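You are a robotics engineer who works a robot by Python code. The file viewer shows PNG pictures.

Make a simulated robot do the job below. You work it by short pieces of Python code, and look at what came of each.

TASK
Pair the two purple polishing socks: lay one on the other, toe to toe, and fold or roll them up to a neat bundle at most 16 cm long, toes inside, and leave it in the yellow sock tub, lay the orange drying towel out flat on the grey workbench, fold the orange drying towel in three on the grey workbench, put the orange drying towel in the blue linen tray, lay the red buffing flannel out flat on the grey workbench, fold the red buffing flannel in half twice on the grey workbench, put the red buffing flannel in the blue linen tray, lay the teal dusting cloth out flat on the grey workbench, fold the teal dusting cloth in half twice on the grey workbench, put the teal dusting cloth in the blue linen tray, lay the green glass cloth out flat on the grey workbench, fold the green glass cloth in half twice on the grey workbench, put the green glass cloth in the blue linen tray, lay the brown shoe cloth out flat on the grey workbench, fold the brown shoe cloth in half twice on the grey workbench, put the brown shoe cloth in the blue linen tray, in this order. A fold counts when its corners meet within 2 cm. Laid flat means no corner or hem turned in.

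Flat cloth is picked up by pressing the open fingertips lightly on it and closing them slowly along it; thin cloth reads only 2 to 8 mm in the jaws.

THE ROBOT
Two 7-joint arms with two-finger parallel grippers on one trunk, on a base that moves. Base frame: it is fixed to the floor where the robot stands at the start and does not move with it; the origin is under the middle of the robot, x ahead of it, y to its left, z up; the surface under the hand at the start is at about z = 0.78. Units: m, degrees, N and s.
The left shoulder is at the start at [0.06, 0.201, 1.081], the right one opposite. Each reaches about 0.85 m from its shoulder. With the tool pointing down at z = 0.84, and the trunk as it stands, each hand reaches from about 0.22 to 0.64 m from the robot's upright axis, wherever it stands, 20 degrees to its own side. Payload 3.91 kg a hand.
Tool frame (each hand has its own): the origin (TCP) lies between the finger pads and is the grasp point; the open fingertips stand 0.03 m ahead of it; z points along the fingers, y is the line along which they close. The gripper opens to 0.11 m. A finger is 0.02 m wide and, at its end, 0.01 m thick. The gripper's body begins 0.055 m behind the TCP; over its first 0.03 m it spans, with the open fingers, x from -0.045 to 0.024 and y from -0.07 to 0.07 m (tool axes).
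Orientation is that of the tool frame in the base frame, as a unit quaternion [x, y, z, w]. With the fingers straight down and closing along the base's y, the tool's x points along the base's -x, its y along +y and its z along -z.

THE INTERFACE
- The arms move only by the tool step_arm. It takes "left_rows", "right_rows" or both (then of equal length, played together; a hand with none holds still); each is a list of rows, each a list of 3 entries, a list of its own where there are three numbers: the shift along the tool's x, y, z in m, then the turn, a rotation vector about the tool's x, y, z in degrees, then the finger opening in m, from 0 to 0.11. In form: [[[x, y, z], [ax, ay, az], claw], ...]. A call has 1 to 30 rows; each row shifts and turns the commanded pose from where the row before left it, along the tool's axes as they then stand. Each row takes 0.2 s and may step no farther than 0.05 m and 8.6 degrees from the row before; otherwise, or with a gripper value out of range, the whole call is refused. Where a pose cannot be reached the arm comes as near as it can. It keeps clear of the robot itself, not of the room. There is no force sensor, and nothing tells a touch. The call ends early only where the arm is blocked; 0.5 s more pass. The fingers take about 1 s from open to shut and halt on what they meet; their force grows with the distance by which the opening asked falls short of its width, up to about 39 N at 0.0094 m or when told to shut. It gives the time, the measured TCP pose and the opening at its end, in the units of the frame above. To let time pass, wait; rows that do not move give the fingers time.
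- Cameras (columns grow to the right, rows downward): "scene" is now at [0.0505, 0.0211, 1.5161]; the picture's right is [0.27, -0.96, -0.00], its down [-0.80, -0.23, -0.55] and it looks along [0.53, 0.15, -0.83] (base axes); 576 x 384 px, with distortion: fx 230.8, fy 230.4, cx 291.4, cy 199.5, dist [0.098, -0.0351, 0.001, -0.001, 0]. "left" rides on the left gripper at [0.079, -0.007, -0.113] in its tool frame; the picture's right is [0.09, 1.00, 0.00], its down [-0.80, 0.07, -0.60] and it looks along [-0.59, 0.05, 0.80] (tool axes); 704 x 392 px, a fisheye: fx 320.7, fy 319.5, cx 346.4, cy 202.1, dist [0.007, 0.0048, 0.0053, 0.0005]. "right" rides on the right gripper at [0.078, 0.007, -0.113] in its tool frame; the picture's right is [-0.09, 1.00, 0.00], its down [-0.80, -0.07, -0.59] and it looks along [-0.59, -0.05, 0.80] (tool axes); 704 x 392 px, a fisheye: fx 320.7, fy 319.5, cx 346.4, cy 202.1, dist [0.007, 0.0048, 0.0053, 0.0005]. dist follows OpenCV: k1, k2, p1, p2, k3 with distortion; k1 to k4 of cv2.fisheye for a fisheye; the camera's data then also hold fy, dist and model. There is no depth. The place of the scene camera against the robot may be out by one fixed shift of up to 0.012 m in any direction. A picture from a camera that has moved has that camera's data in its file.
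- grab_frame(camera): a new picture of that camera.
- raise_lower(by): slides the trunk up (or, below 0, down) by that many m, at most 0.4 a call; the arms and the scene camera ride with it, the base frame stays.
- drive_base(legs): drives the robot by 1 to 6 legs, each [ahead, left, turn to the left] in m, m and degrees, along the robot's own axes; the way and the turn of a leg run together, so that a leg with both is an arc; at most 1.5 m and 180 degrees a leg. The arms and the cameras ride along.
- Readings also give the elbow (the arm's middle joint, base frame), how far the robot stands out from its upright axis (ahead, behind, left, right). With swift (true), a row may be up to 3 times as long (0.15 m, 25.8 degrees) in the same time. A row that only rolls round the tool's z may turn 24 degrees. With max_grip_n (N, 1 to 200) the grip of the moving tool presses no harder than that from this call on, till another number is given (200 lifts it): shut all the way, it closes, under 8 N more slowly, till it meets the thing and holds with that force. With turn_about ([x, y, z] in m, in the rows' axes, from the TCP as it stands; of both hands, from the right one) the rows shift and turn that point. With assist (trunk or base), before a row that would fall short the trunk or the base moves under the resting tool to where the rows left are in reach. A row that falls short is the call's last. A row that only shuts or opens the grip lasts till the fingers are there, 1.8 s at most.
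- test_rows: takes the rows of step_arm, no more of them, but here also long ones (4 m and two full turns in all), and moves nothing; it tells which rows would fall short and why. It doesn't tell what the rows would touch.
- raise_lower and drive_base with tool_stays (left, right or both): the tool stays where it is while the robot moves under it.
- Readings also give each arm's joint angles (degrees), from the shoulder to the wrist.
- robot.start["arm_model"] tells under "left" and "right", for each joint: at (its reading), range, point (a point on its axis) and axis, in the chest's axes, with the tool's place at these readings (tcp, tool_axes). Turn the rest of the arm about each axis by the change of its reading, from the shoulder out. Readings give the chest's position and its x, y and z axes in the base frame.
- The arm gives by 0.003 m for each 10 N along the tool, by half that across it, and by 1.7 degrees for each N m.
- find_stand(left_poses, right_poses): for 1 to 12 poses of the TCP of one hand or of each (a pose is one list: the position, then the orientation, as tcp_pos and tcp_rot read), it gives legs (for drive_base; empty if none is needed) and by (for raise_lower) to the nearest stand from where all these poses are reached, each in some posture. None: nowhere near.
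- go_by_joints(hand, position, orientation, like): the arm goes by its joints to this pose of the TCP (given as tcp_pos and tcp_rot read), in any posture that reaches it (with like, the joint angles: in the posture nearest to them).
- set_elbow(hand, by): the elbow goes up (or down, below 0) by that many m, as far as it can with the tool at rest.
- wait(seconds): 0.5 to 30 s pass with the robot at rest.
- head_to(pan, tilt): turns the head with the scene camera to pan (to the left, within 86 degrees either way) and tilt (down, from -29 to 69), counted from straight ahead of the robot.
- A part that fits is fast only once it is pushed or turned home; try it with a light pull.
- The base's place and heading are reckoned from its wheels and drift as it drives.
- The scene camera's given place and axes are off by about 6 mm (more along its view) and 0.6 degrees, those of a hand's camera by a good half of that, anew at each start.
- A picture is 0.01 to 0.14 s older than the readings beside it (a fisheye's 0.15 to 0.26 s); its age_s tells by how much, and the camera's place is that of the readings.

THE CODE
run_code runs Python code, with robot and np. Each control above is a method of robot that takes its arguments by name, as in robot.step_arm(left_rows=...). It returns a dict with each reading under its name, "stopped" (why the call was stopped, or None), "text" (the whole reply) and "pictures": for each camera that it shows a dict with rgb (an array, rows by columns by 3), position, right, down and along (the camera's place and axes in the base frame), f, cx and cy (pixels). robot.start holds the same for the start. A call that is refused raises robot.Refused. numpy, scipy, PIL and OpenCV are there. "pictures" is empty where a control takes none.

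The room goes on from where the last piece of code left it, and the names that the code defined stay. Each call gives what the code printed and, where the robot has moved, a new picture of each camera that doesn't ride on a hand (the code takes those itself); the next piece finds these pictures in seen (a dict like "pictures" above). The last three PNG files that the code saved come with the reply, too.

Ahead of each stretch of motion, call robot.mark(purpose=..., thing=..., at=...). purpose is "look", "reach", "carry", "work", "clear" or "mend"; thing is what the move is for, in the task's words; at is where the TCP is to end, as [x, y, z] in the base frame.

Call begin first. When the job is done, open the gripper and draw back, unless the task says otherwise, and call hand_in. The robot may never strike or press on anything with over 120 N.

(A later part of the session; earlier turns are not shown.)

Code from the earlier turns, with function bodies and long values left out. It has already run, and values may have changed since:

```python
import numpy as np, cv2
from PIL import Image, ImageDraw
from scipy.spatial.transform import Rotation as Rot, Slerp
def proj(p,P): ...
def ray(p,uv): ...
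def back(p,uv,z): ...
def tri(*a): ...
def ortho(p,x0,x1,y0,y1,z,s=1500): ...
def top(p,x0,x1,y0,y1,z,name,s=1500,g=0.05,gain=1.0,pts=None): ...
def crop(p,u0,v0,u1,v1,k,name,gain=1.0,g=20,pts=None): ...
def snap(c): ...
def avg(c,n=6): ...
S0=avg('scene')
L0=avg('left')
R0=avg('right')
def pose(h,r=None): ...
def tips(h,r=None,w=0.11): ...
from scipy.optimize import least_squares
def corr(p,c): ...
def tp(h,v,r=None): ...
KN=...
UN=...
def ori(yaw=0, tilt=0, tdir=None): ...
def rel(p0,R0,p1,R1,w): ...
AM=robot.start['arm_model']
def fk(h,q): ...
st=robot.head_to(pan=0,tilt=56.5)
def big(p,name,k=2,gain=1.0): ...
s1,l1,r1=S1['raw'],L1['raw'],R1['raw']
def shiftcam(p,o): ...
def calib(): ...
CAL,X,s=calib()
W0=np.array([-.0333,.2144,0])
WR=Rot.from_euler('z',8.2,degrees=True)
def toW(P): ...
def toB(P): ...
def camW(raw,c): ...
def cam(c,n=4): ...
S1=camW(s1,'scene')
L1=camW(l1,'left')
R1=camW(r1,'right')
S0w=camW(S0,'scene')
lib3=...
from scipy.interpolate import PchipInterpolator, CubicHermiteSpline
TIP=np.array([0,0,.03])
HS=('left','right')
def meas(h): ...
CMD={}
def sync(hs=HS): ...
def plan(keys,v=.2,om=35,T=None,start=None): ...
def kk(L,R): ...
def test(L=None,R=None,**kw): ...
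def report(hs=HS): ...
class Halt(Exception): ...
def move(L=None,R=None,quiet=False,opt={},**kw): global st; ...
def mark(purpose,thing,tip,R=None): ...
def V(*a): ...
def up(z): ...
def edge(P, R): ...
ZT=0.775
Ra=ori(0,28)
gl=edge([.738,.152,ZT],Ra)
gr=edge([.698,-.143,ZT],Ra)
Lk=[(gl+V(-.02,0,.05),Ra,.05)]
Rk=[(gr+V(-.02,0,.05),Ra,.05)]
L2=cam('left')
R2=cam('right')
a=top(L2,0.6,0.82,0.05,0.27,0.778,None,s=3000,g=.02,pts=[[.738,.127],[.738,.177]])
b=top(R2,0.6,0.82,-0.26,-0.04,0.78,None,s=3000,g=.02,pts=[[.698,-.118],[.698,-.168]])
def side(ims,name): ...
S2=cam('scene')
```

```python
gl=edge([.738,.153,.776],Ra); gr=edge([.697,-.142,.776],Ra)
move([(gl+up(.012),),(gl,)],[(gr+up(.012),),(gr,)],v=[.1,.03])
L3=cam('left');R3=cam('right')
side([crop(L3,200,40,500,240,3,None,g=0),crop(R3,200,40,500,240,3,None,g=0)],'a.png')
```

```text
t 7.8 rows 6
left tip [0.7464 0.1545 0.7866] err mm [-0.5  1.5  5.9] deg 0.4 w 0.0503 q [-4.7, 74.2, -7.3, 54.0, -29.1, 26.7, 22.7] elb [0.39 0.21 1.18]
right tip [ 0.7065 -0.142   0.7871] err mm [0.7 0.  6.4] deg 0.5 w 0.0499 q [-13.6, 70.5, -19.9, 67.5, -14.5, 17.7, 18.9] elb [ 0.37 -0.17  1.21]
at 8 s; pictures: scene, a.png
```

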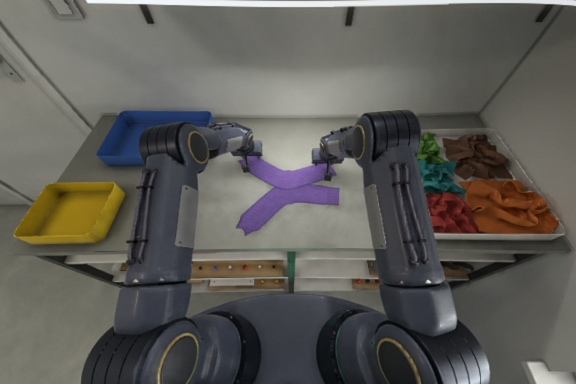

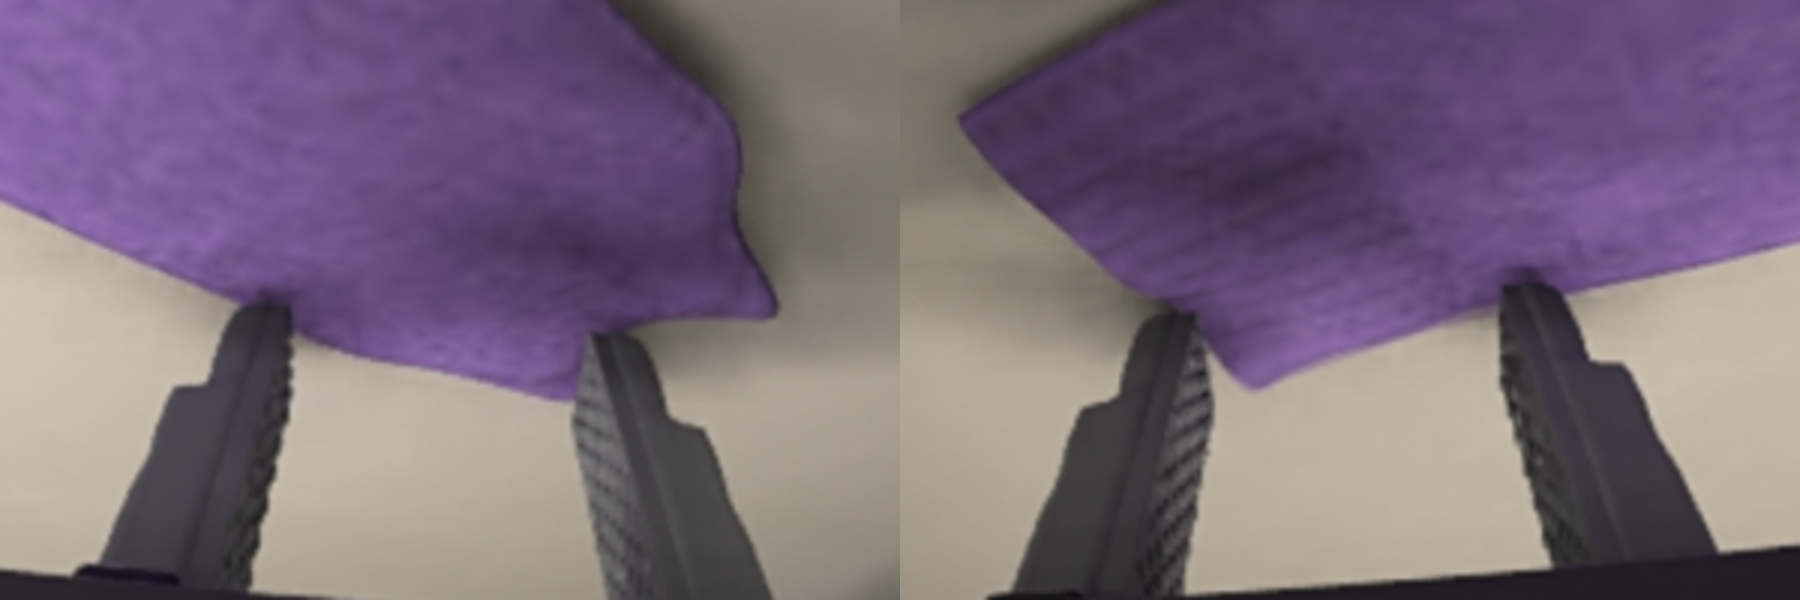

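```python
gl=gl+up(.003); gr=gr+up(.003)
move([(gl+V(0,-.002,0),None,.04),(gl+V(0,-.02,0),None,0.0),(None,)],[(gr+V(0,.002,0),None,.04),(gr+V(0,.02,0),None,0.0),(None,)],T=[.3,1.4,.2])
L3=cam('left');R3=cam('right')
side([crop(L3,200,20,500,220,3,None,g=0),crop(R3,200,20,500,220,3,None,g=0)],'a.png')
```

```text
t 14.5 rows 11
left tip [0.7482 0.1349 0.7876] err mm [1.3 1.9 3.9] deg 0.4 w 0.0031 q [-7.0, 75.0, -8.3, 53.4, -29.0, 27.2, 24.9] elb [0.39 0.2  1.18]
right tip [ 0.7057 -0.1239  0.7866] err mm [-0.1 -1.9  2.9] deg 0.5 w 0.0026 q [-16.1, 71.5, -21.1, 66.7, -13.9, 18.6, 21.0] elb [ 0.37 -0.15  1.21]
at 15 s; pictures: scene, a.png
```

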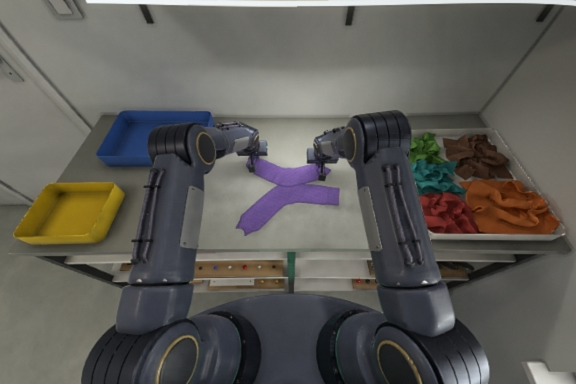

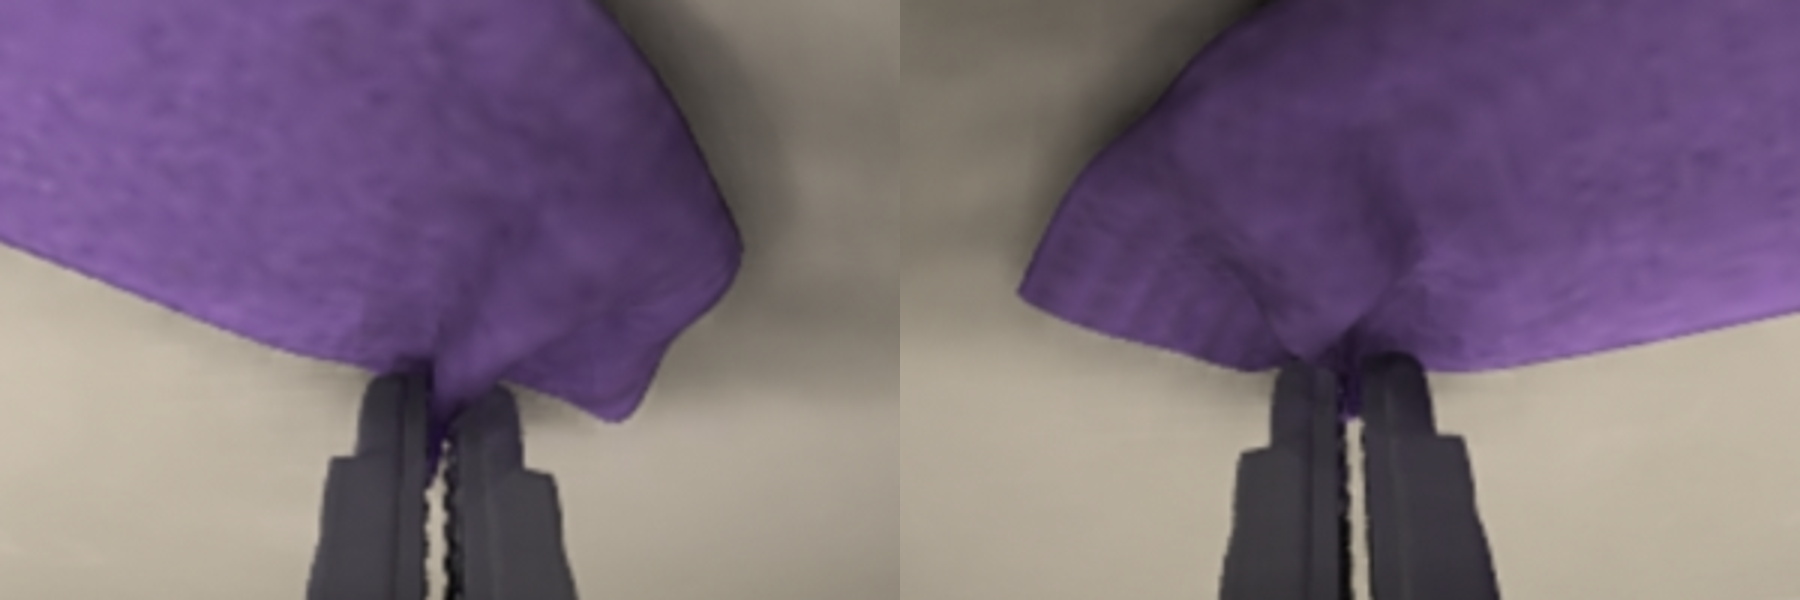

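```python
A=np.array([[.722,-.163],[.649,-.191],[.731,.212],[.767,.185],[.687,.189],[.758,.135]])
B=np.array([[.507,-.181],[.585,-.191],[.420,.184],back(S1,(244,235.5),.779)[:2],back(S1,(240,215.5),.779)[:2],back(S1,(259,229),.779)[:2]])
def fit2(A,B,mirror=False):
    a=A.mean(0);b=B.mean(0);U,_,Vt=np.linalg.svd((B-b).T@(A-a)); d=np.sign(np.linalg.det(U@Vt))*(-1 if mirror else 1)
    M=U@np.diag([1,d])@Vt; return lambda P:(np.asarray(P)-a)@M.T+b
mp=fit2(A,B,True); print(B,mp(A)-B)
pl=V(.739,.133);pr=V(.697,-.122);heel=V(.582,.025)
ql,qr,hB=mp(pl),mp(pr),mp(heel); print(ql,qr,hB)
def Z(p,z): return np.array([p[0],p[1],z])
c=V(.605,.003); d=V(-.10,.995)*.129
Rl=ori(3,36);Rr_=ori(3,36)
Lk=[(edge(Z(pl+V(-.012,0),.83),Ra),Ra),(edge(Z(pl+V(-.06,0),.89),Ra),ori(0,31)),(edge(Z(c+d,.925),Rl),Rl)]
Rk=[(edge(Z(pr+V(-.01,0),.825),Ra),Ra),(edge(Z(pr+V(-.04,0),.885),Ra),ori(0,31)),(edge(Z(c-d,.925),Rl),Rl)]
test(Lk,Rk)
mark('carry','purple polishing sock',Lk[-1][0],Rl)
move(Lk,Rk,v=.11)
L3=cam('left');R3=cam('right');S3=cam('scene')
crop(S3,200,110,380,245,7,'a.png',g=0);big(L3,'b.png');big(R3,'c.png')
```

```text
[[ 0.507  -0.181 ]
 [ 0.585  -0.191 ]
 [ 0.42    0.184 ]
 [ 0.3908  0.149 ]
 [ 0.4675  0.171 ]
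 [ 0.4139  0.1007]] [[ 0.0013  0.    ]
 [ 0.0005 -0.002 ]
 [ 0.0006 -0.0003]
 [ 0.0003  0.0007]
 [ 0.0009 -0.0005]
 [-0.0036  0.0021]]
[0.4294 0.1048] [ 0.5241 -0.1357] [0.6056 0.0322]
test 7 every row is in reach
t 17.4 rows 12
left tip [0.5998 0.1332 0.9336] err mm [-0.4  1.4  2.8] deg 0.2 w 0.0031 q [-37.9, 44.9, -35.3, 102.9, -33.2, 7.8, 46.5] elb [0.25 0.15 1.36]
right tip [ 0.6259 -0.1242  0.931 ] err mm [-0.1  0.7  0.1] deg 0.4 w 0.0026 q [-32.1, 46.1, -30.5, 97.2, -17.3, 8.8, 23.3] elb [ 0.27 -0.16  1.35]
at 18 s; pictures: scene, a.png, b.png, c.png
```

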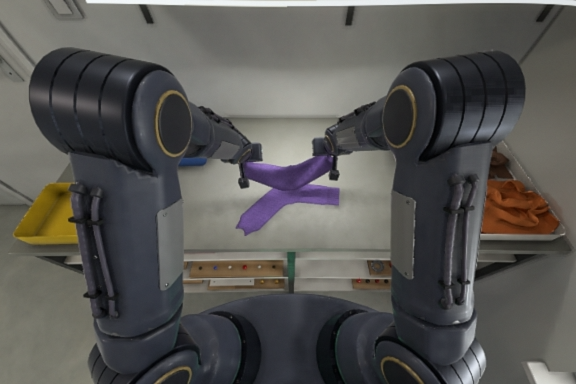

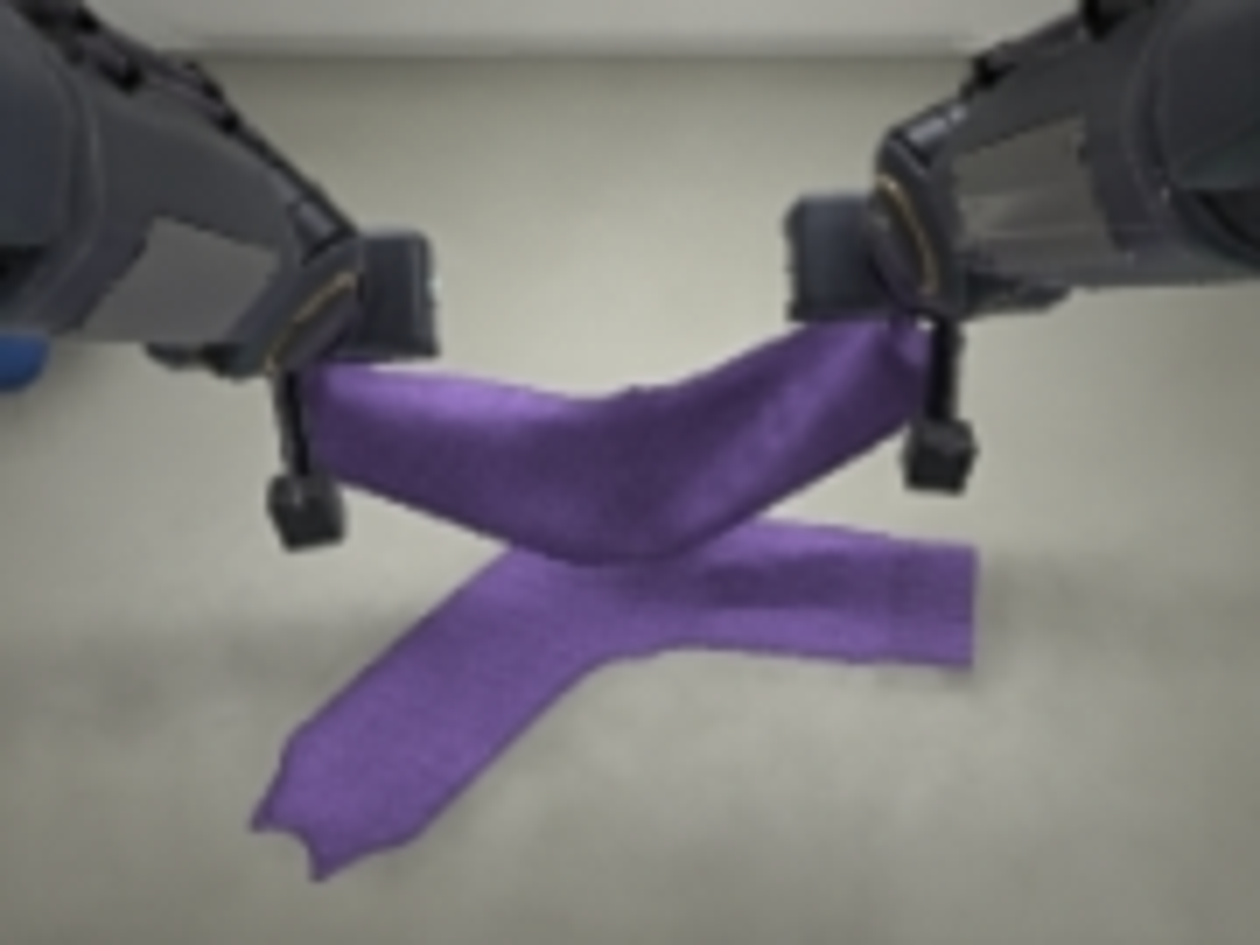

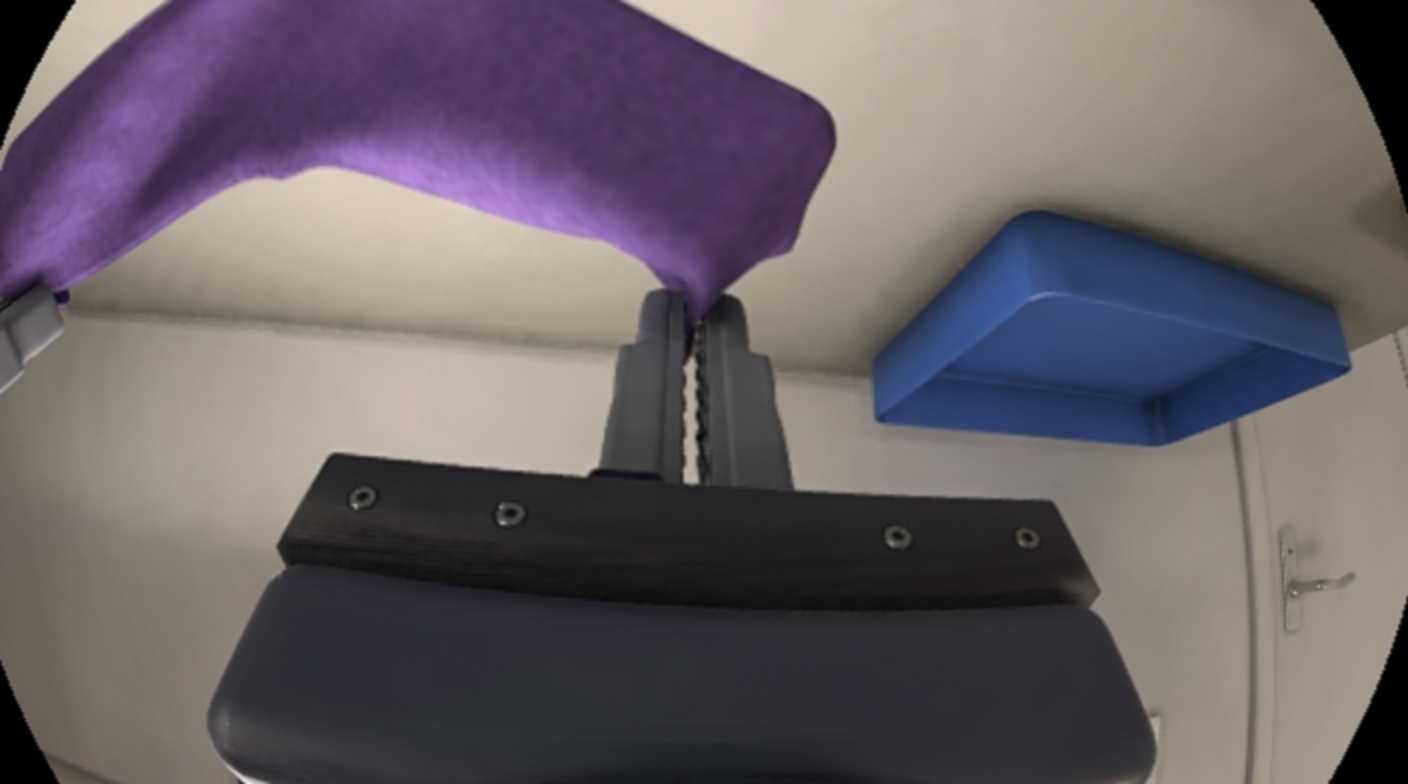

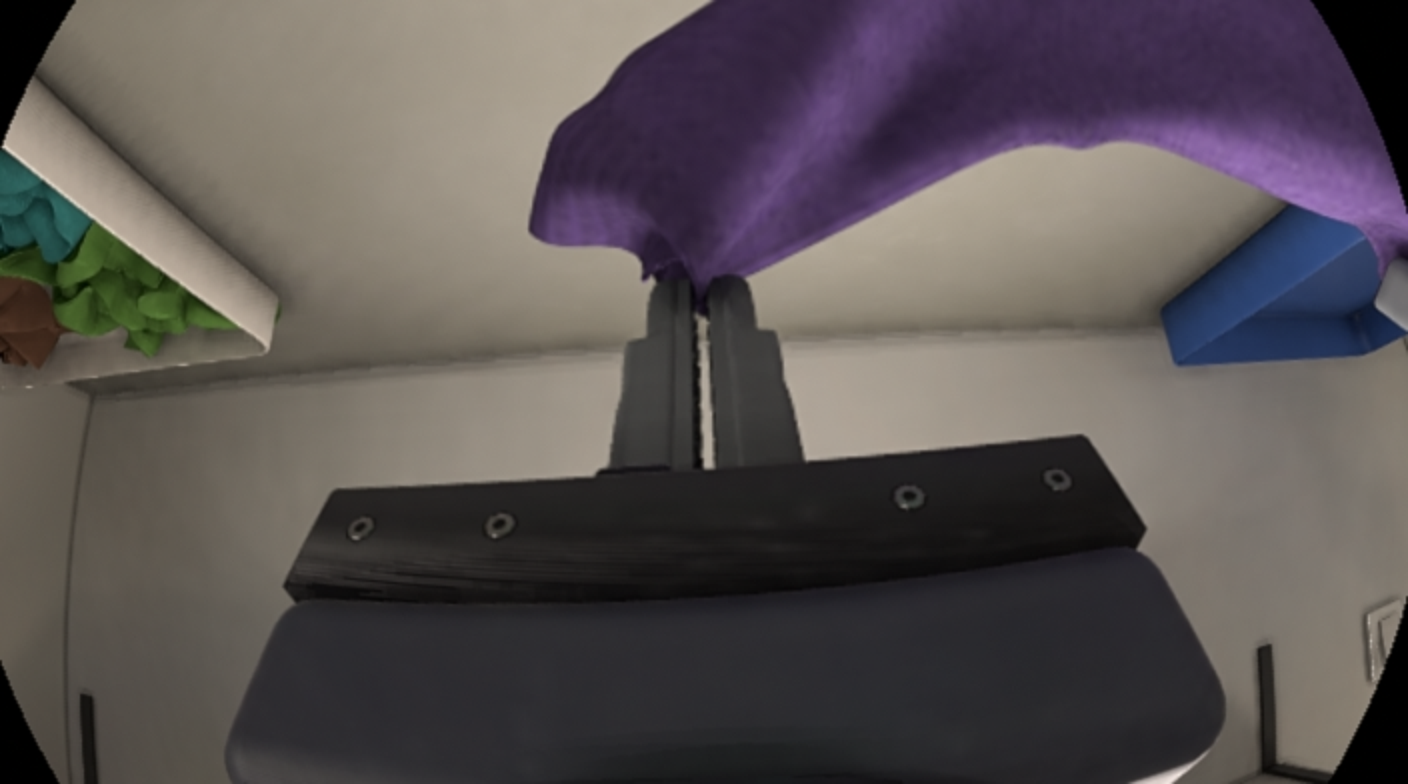

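```python
cB=(ql+qr)/2; d=(ql-qr)/2; n=V(d[1],-d[0]); n/=np.linalg.norm(n); piv=cB+n*.137
def both(c,d,z,R): return (edge(Z(c+d,z),R),R),(edge(Z(c-d,z),R),R)
K=[both(piv+n*.04,d,.925,ori(14,36)),both(piv+n*.032,d,.908,ori(15,38)),both(piv-n*.005,d,.902,ori(16,40)),both(piv-n*.055,d,.885,ori(17,42)),both(piv-n*.10,d,.848,ori(18,44)),both(piv-n*.126,d,.806,ori(18,45))]
Lk=[k[0] for k in K];Rk=[k[1] for k in K]
if test(Lk,Rk):
    mark('carry','purple polishing sock',Lk[-1][0],Lk[-1][1])
    move(Lk,Rk,v=.08)
    L3=cam('left');R3=cam('right');S3=cam('scene')
    crop(S3,200,110,380,245,7,'a.png',g=0);big(L3,'b.png');big(R3,'c.png')
```

```text
test 10 every row is in reach
t 23.6 rows 21
left tip [0.4465 0.1106 0.8144] err mm [ 0.1 -0.4  1.4] deg 0.4 w 0.0031 q [-72.9, 83.7, -49.5, 128.8, 11.5, -22.4, 61.7] elb [ 0.16 -0.09  1.23]
right tip [ 0.5402 -0.1302  0.8147] err mm [-0.9 -0.8  1.7] deg 0.2 w 0.0026 q [-20.0, 56.6, -26.3, 118.2, -18.1, -35.9, 6.3] elb [ 0.33 -0.18  1.29]
at 24 s; pictures: scene, a.png, b.png, c.png
```

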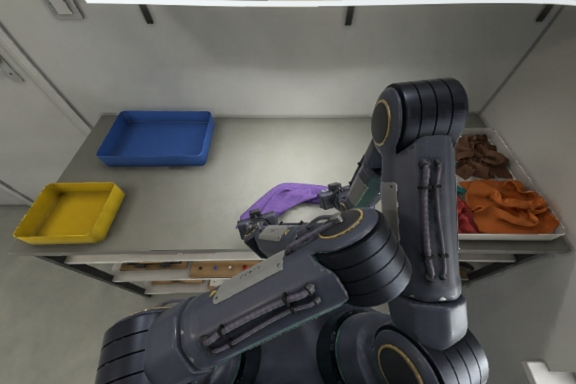

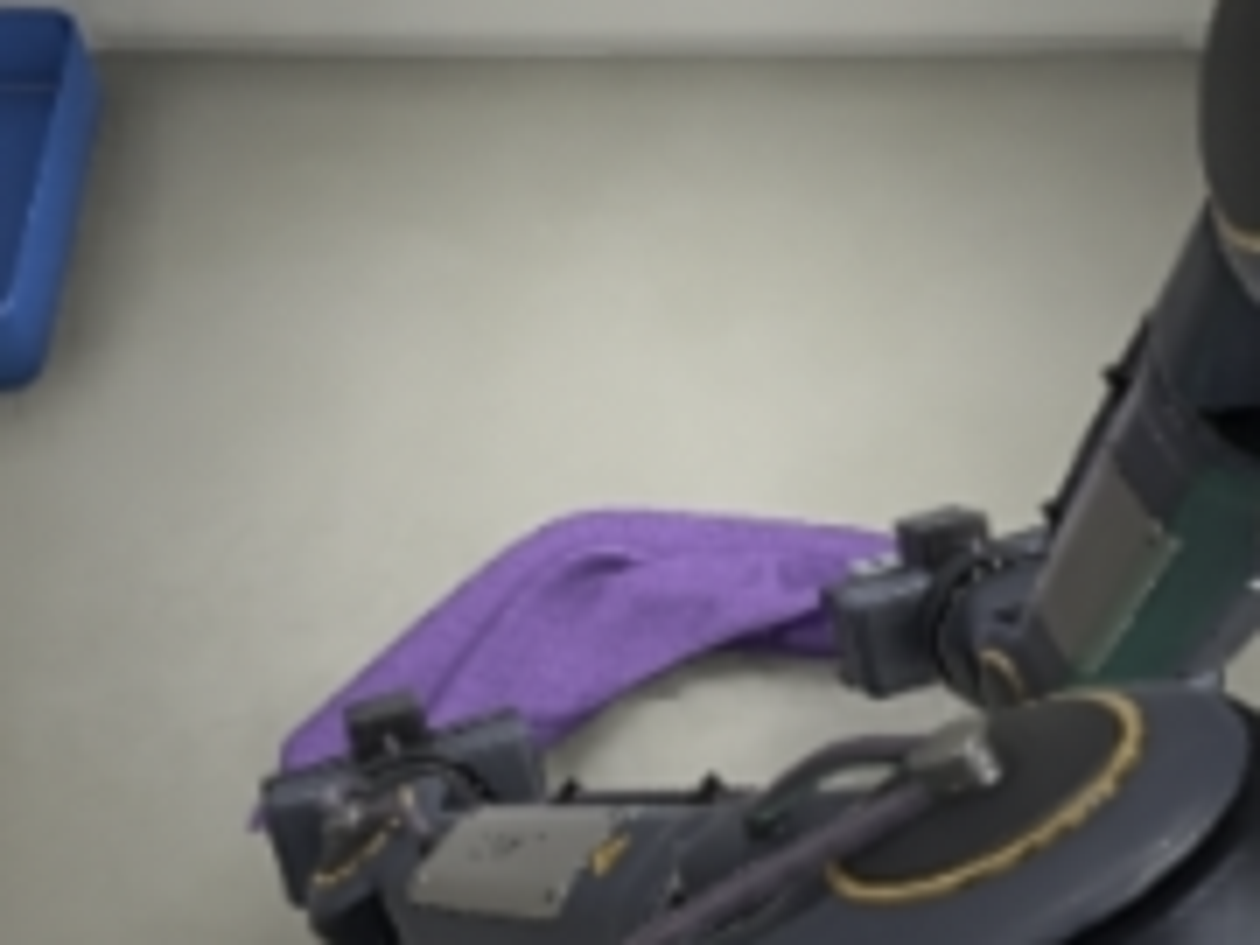

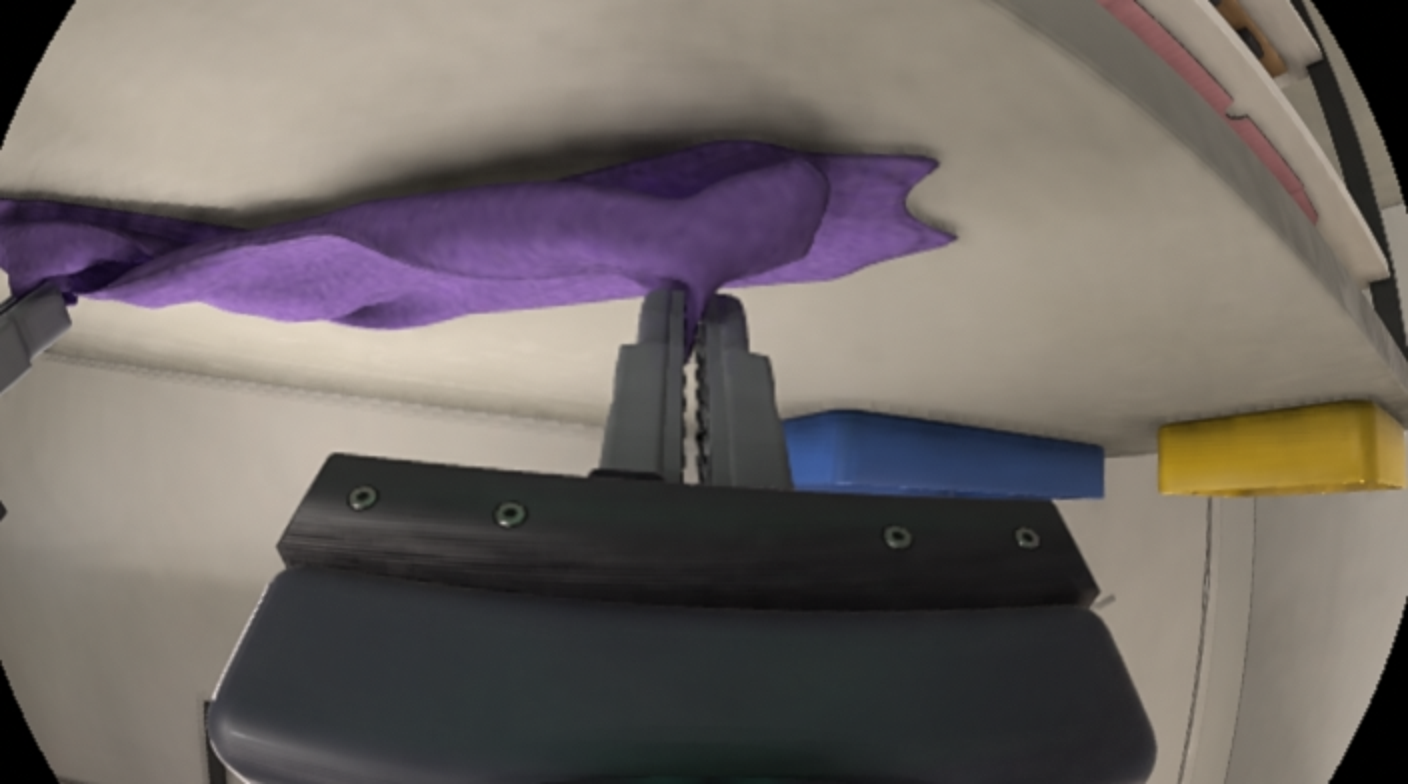

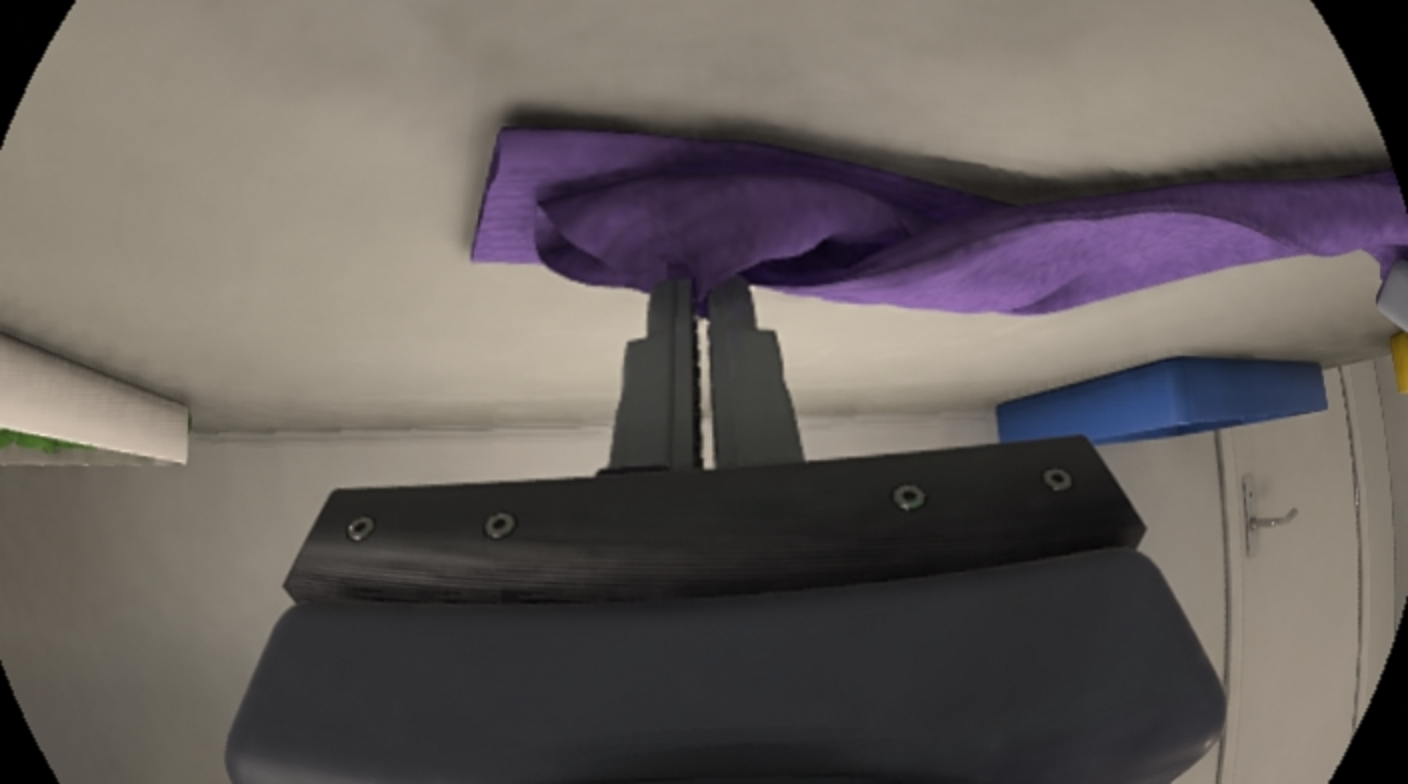

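```python
def cont(p,z,hue,x0=.3,x1=.85,y0=-.3,y1=.35,s=1000):
    pass
Aout=np.array([[.722,-.163],[.704,-.10],[.683,-.06],[.677,0],[.676,.025],[.70,.06],[.758,.135],[.767,.185],[.731,.212],[.687,.189],[.595,.062],[.581,.005],[.592,-.05],[.605,-.085],[.649,-.191]])
top(S3,.35,.7,-.25,.25,.787,'a.png',s=2600,pts=list(mp(Aout)))
side([crop(L3,0,40,500,200,3,None,g=0,gain=1.6)],'b.png');side([crop(R3,200,30,704,190,3,None,g=0,gain=1.8)],'c.png')
```

```text
at 24 s; pictures: a.png, b.png, c.png
```

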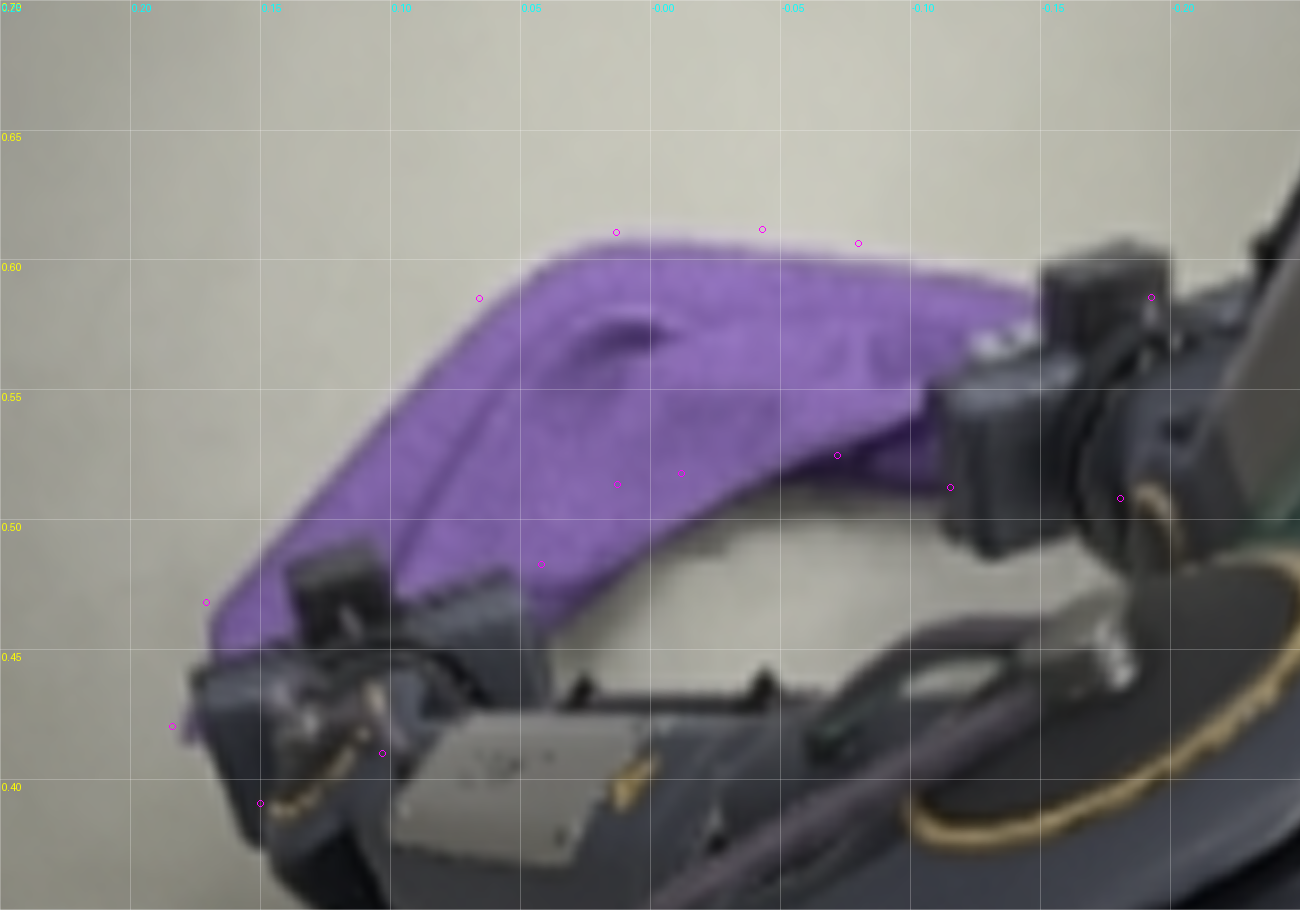

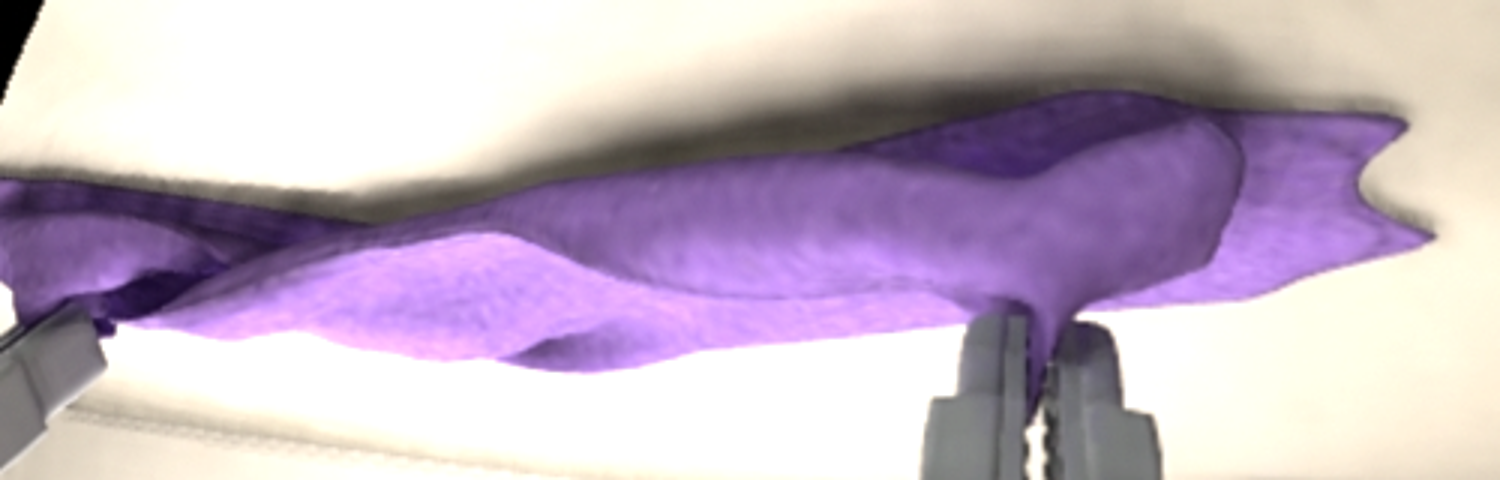

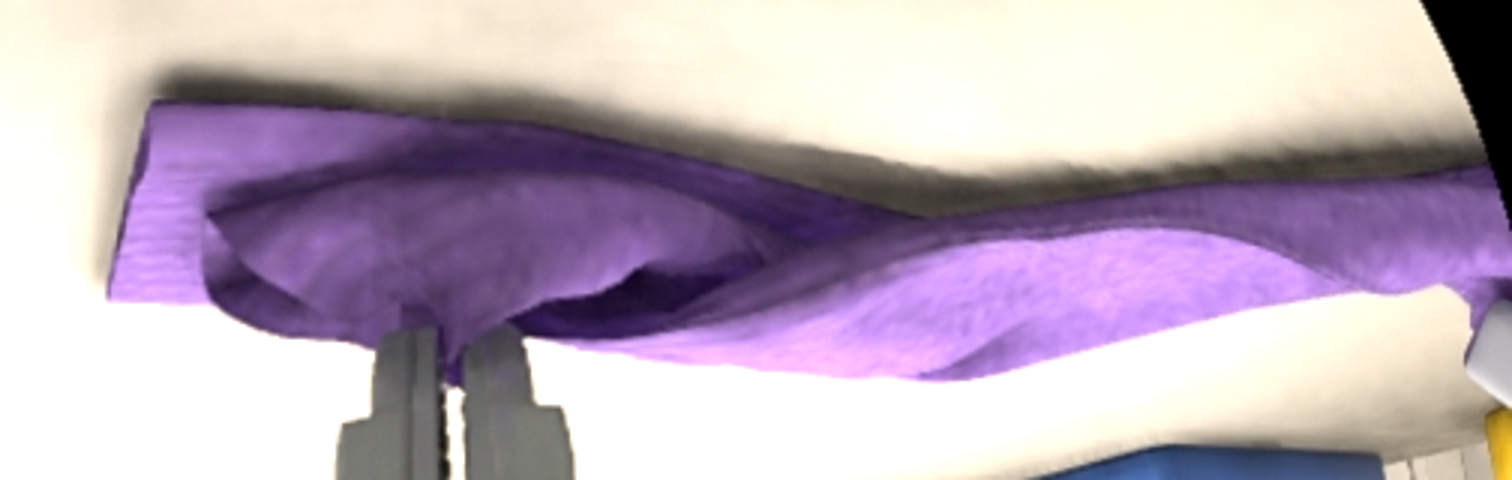

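```python
def both2(dist,h,tl,yl=8,yr=12):
    c=cB+n*dist; Rl=ori(yl,tl);Rr=ori(yr,tl)
    return (edge(Z(c+d,.785+h),Rl),Rl),(edge(Z(c-d,.785+h),Rr),Rr)
K=[both2(.06,.10,55,12,14),both2(.165,.15,72)]
Lk=[k[0] for k in K];Rk=[k[1] for k in K]
K2=[both2(.158,.115,72),both2(.13,.085,72),both2(.10,.066,70),both2(.06,.05,66),both2(.02,.038,60)]
if test(Lk+[k[0] for k in K2],Rk+[k[1] for k in K2]):
    mark('mend','purple polishing sock',Lk[-1][0],Lk[-1][1])
    move(Lk,Rk,v=.11)
    L3=cam('left');R3=cam('right');S3=cam('scene')
    crop(S3,200,110,380,245,7,'a.png',g=0);big(L3,'b.png');big(R3,'c.png')
```

```text
test 12 every row is in reach
t 26.3 rows 11
left tip [0.586  0.1662 0.9448] err mm [0.1 0.5 0.3] deg 0.2 w 0.0031 q [-56.9, 75.0, -60.4, 122.4, 13.7, -47.8, 38.0] elb [ 0.24 -0.02  1.26]
right tip [ 0.679  -0.0743  0.9451] err mm [-1.6  0.2  0.6] deg 0.3 w 0.0026 q [-28.5, 58.4, -27.6, 102.2, -1.2, -45.2, 4.0] elb [ 0.32 -0.13  1.29]
at 27 s; pictures: scene, a.png, b.png, c.png
```

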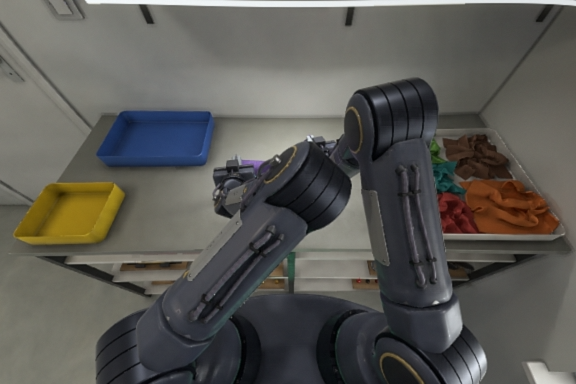

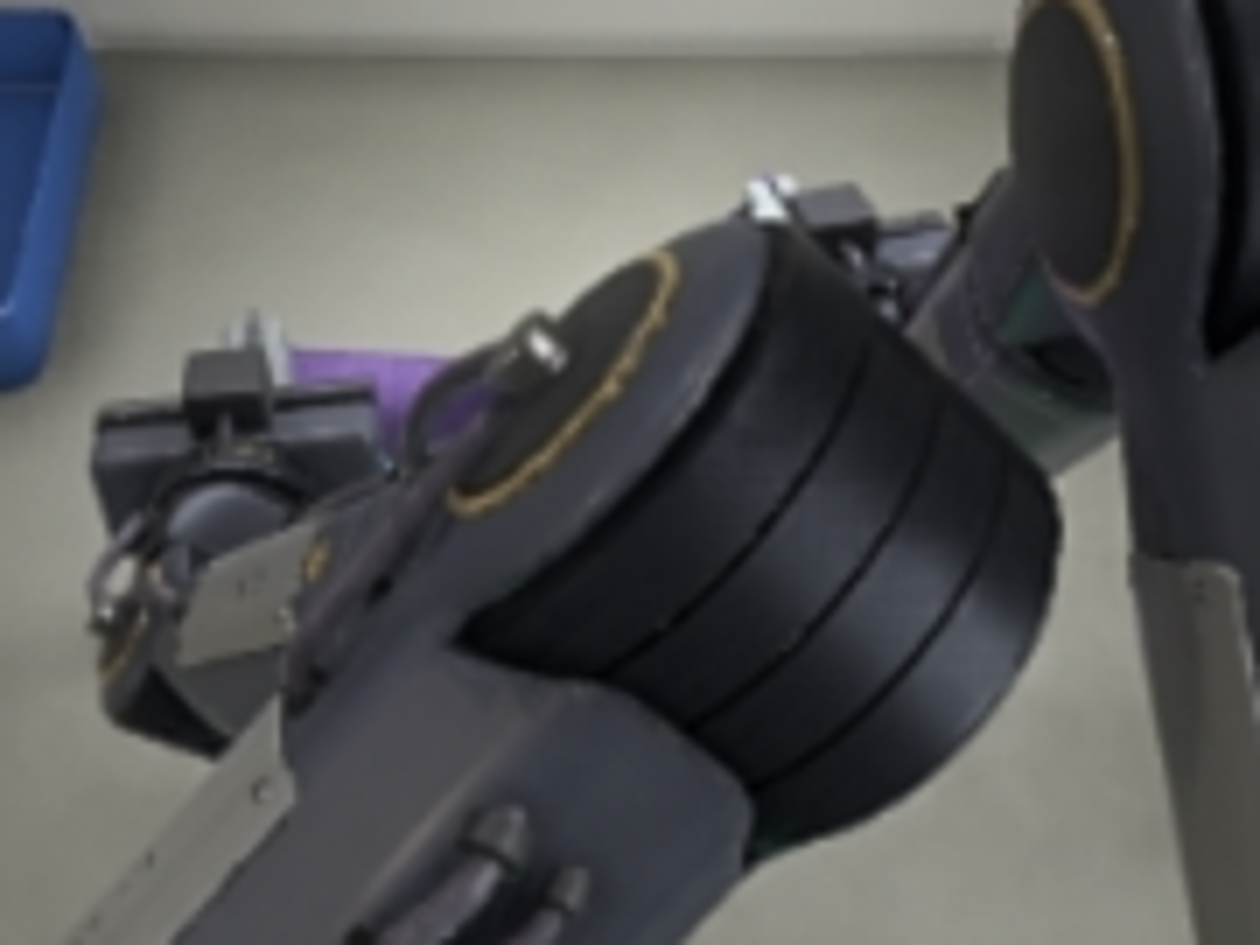

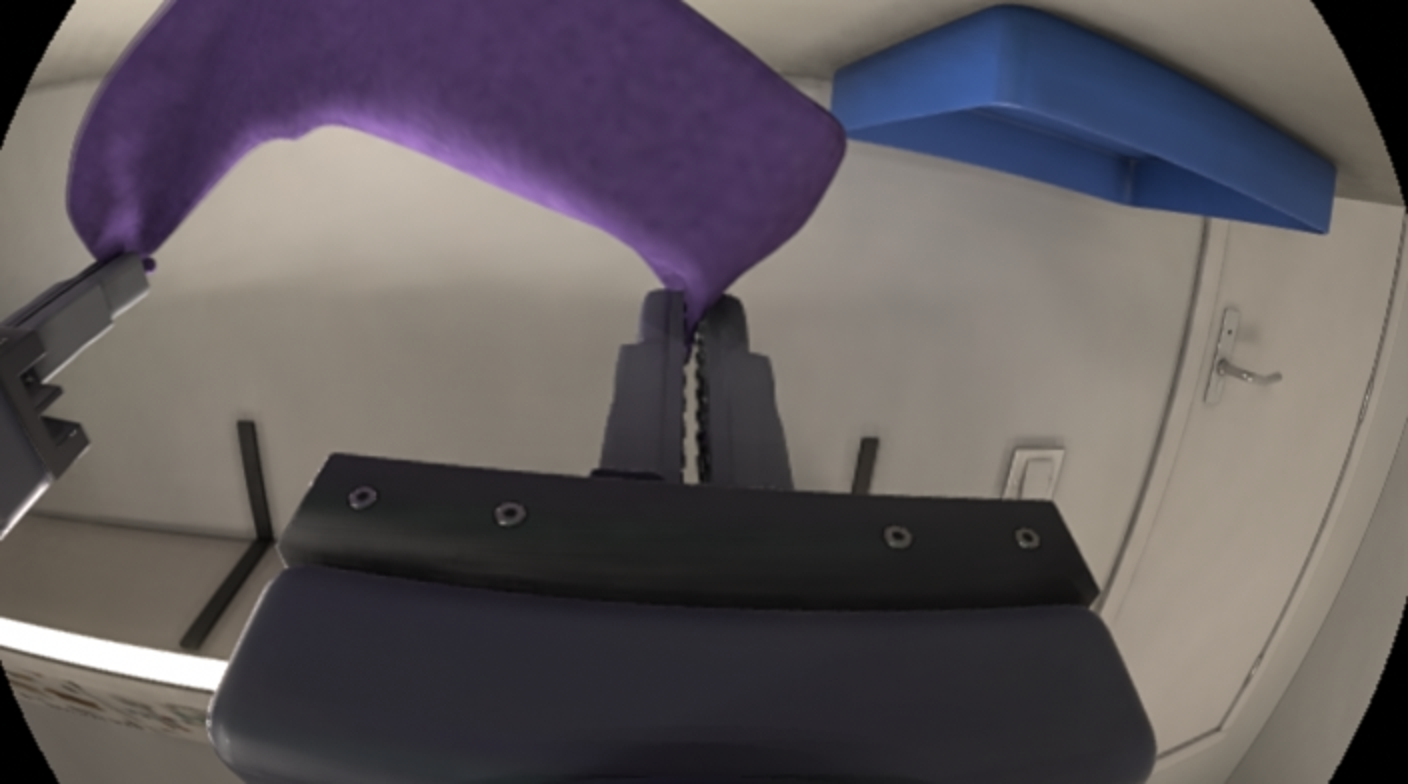

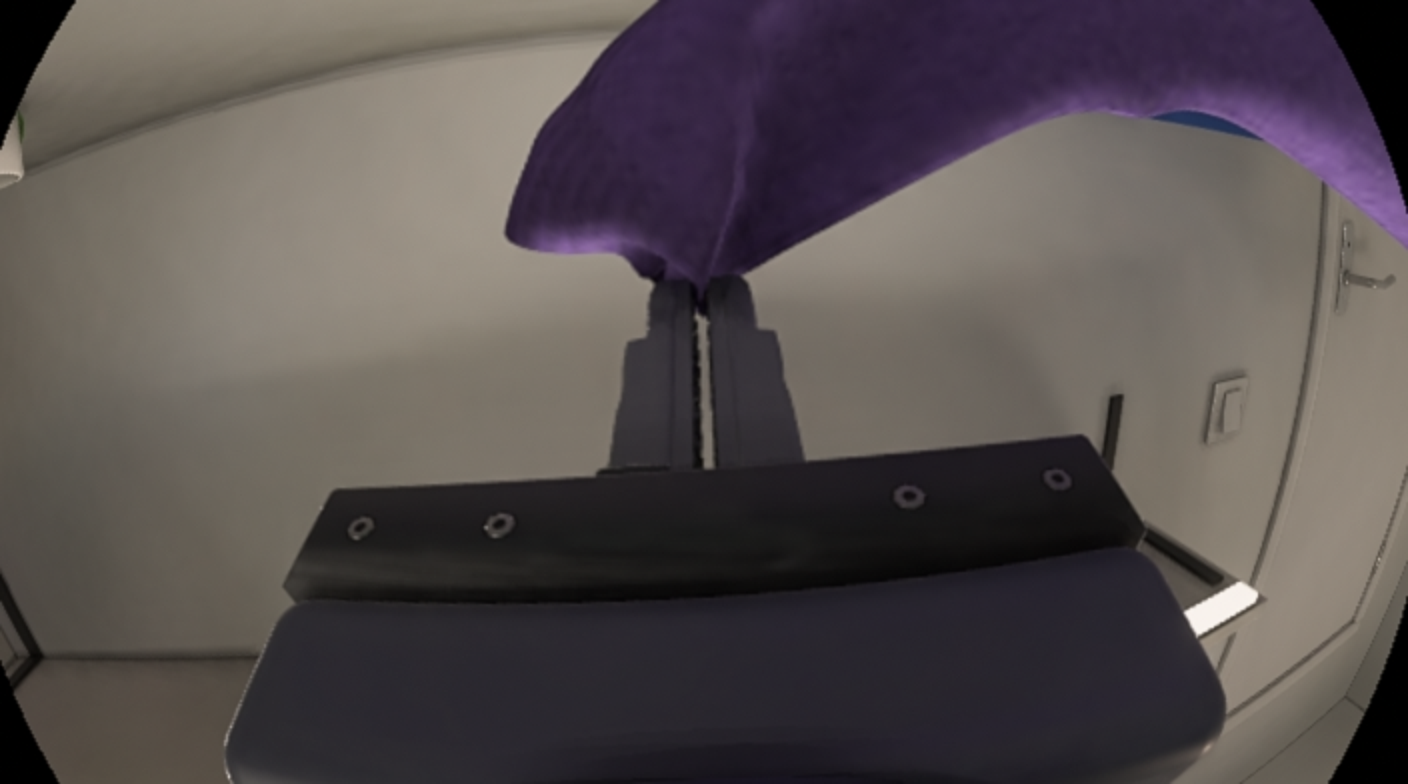

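```python
def chest():
    M=np.array(st['chest axes']); Rc=Rot.from_matrix(M.T) 
    return np.array(st['chest position']),Rc
print(st['chest axes'])
def chestW():
    x,y,a=st['robot x, y, heading']; c=toW(st['chest position']); return c,Rot.from_euler('z',a-8.2,degrees=True)
def fkW(h,q):
    c,Rc=chestW(); p,R,pts=fk(h,q); R=Rc*R; return Rc.apply(p)+c+R.apply(TIP),R,Rc.apply(pts)+c
for h in HS: 
    p,R,pts=fkW(h,st[h+'_joint angles']); print(p-meas(h)[0],pts[3])
def ik(h,p,R,q0,elb=None,we=.05):
    rg=np.array(AM[h]['range'])
    def f(q):
        a,Ra,pts=fkW(h,q); r=np.r_[(a-p)*10,(Ra*R.inv()).as_rotvec()*2,(q-q0)*1e-4]
        if elb is not None: r=np.r_[r,(pts[3]-elb)*we*10]
        return r
    s=least_squares(f,np.clip(q0,rg[:,0]+.1,rg[:,1]-.1),bounds=(rg[:,0],rg[:,1]),max_nfev=60)
    a,Ra,pts=fkW(h,s.x); return s.x,np.linalg.norm(a-p),pts
for h,sg in(('left',1),('right',-1)):
    q=np.array(st[h+'_joint angles'],float)
    for e in[(.25,.1,1.35),(.25,.2,1.37),(.25,.3,1.33),(.25,.4,1.25),(.25,.45,1.15),(.25,.45,1.05)]:
        q,er,pts=ik(h,CMD[h][0],CMD[h][1],q,np.array(e)*[1,sg,1]); print(h,q.round(0),round(er,4),pts[3].round(2))
print(tri((R3,(630,298)),(S1,(86,2))))
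d_=ray(L3,(133,270))[0]; print(L3['position']+d_*(.995-L3['position'][0])/d_[0])
```

```text
[[0.9899, 0.1418, -0.0023], [-0.1418, 0.9899, 0.0003], [0.0023, 0.0, 1.0]]
[-0.0018  0.0013  0.0033] [ 0.2404 -0.0243  1.258 ]
[-0.0016  0.0014  0.0024] [ 0.3153 -0.1317  1.2957]
left [-39.  57. -37. 122.  22. -56.   6.] 0.0001 [0.28 0.1  1.32]
left [-23.  50. -17. 122.  23. -62. -12.] 0.0002 [0.3  0.18 1.32]
left [ -1.  49.   8. 122.  22. -69. -30.] 0.0002 [0.32 0.27 1.29]
left [ 22.  56.  35. 122.  18. -76. -51.] 0.0002 [0.32 0.37 1.22]
left [ 37.  69.  54. 122.  13. -82. -70.] 0.0002 [0.31 0.42 1.13]
left [ 45.  83.  66. 122.   7. -85. -87.] 0.0001 [0.3  0.44 1.04]
right [-34.  62. -36. 101.  -4. -45.  14.] 0.0002 [ 0.31 -0.1   1.29]
right [-20.  56. -16. 101.   0. -44.  -7.] 0.0003 [ 0.33 -0.18  1.29]
right [ -2.  55.   7. 101.   5. -45. -29.] 0.0003 [ 0.34 -0.26  1.27]
right [ 18.  61.  35. 101.   9. -47. -57.] 0.0003 [ 0.34 -0.34  1.2 ]
right [ 31.  73.  54. 101.  11. -50. -79.] 0.0003 [ 0.34 -0.39  1.12]
right [ 38.  85.  69. 101.  11. -54. -99.] 0.0002 [ 0.33 -0.4   1.04]
(array([0.7684, 0.4606, 1.2697]), [0.0018, 0.0018])
[ 0.995  -0.2006  1.277 ]
at 27 s; pictures: none, as the robot has not moved
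```

```python
mark('mend','purple polishing sock',CMD['left'][0],CMD['left'][1])
st=robot.set_elbow(hand='left',by=0.1); print(st['stopped'],st['time_s']); report(['left'])
```

```text
None 28.7
left tip [0.5858 0.1662 0.945 ] err mm [-0.2  0.5  0.5] deg 0.2 w 0.0031 q [-33.5, 53.1, -29.8, 122.4, 22.4, -58.3, -1.2] elb [0.29 0.13 1.32]
at 29 s; pictures: scene
```

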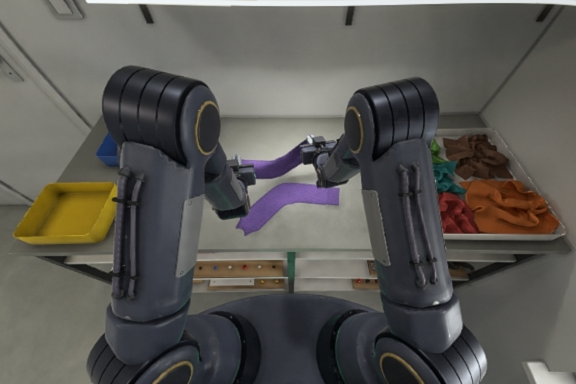

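```python
st=robot.set_elbow(hand='left',by=-0.09); print(st['stopped'],st['time_s']); report(['left'])
L3=cam('left');R3=cam('right');S3=cam('scene')
crop(S3,200,110,380,245,7,'a.png',g=10)
```

```text
None 30.7
left tip [0.5878 0.1677 0.9453] err mm [1.9 2.  0.8] deg 0.2 w 0.0031 q [20.4, 54.5, 33.1, 122.4, 19.2, -76.0, -48.7] elb [0.32 0.36 1.23]
at 31 s; pictures: scene, a.png
```

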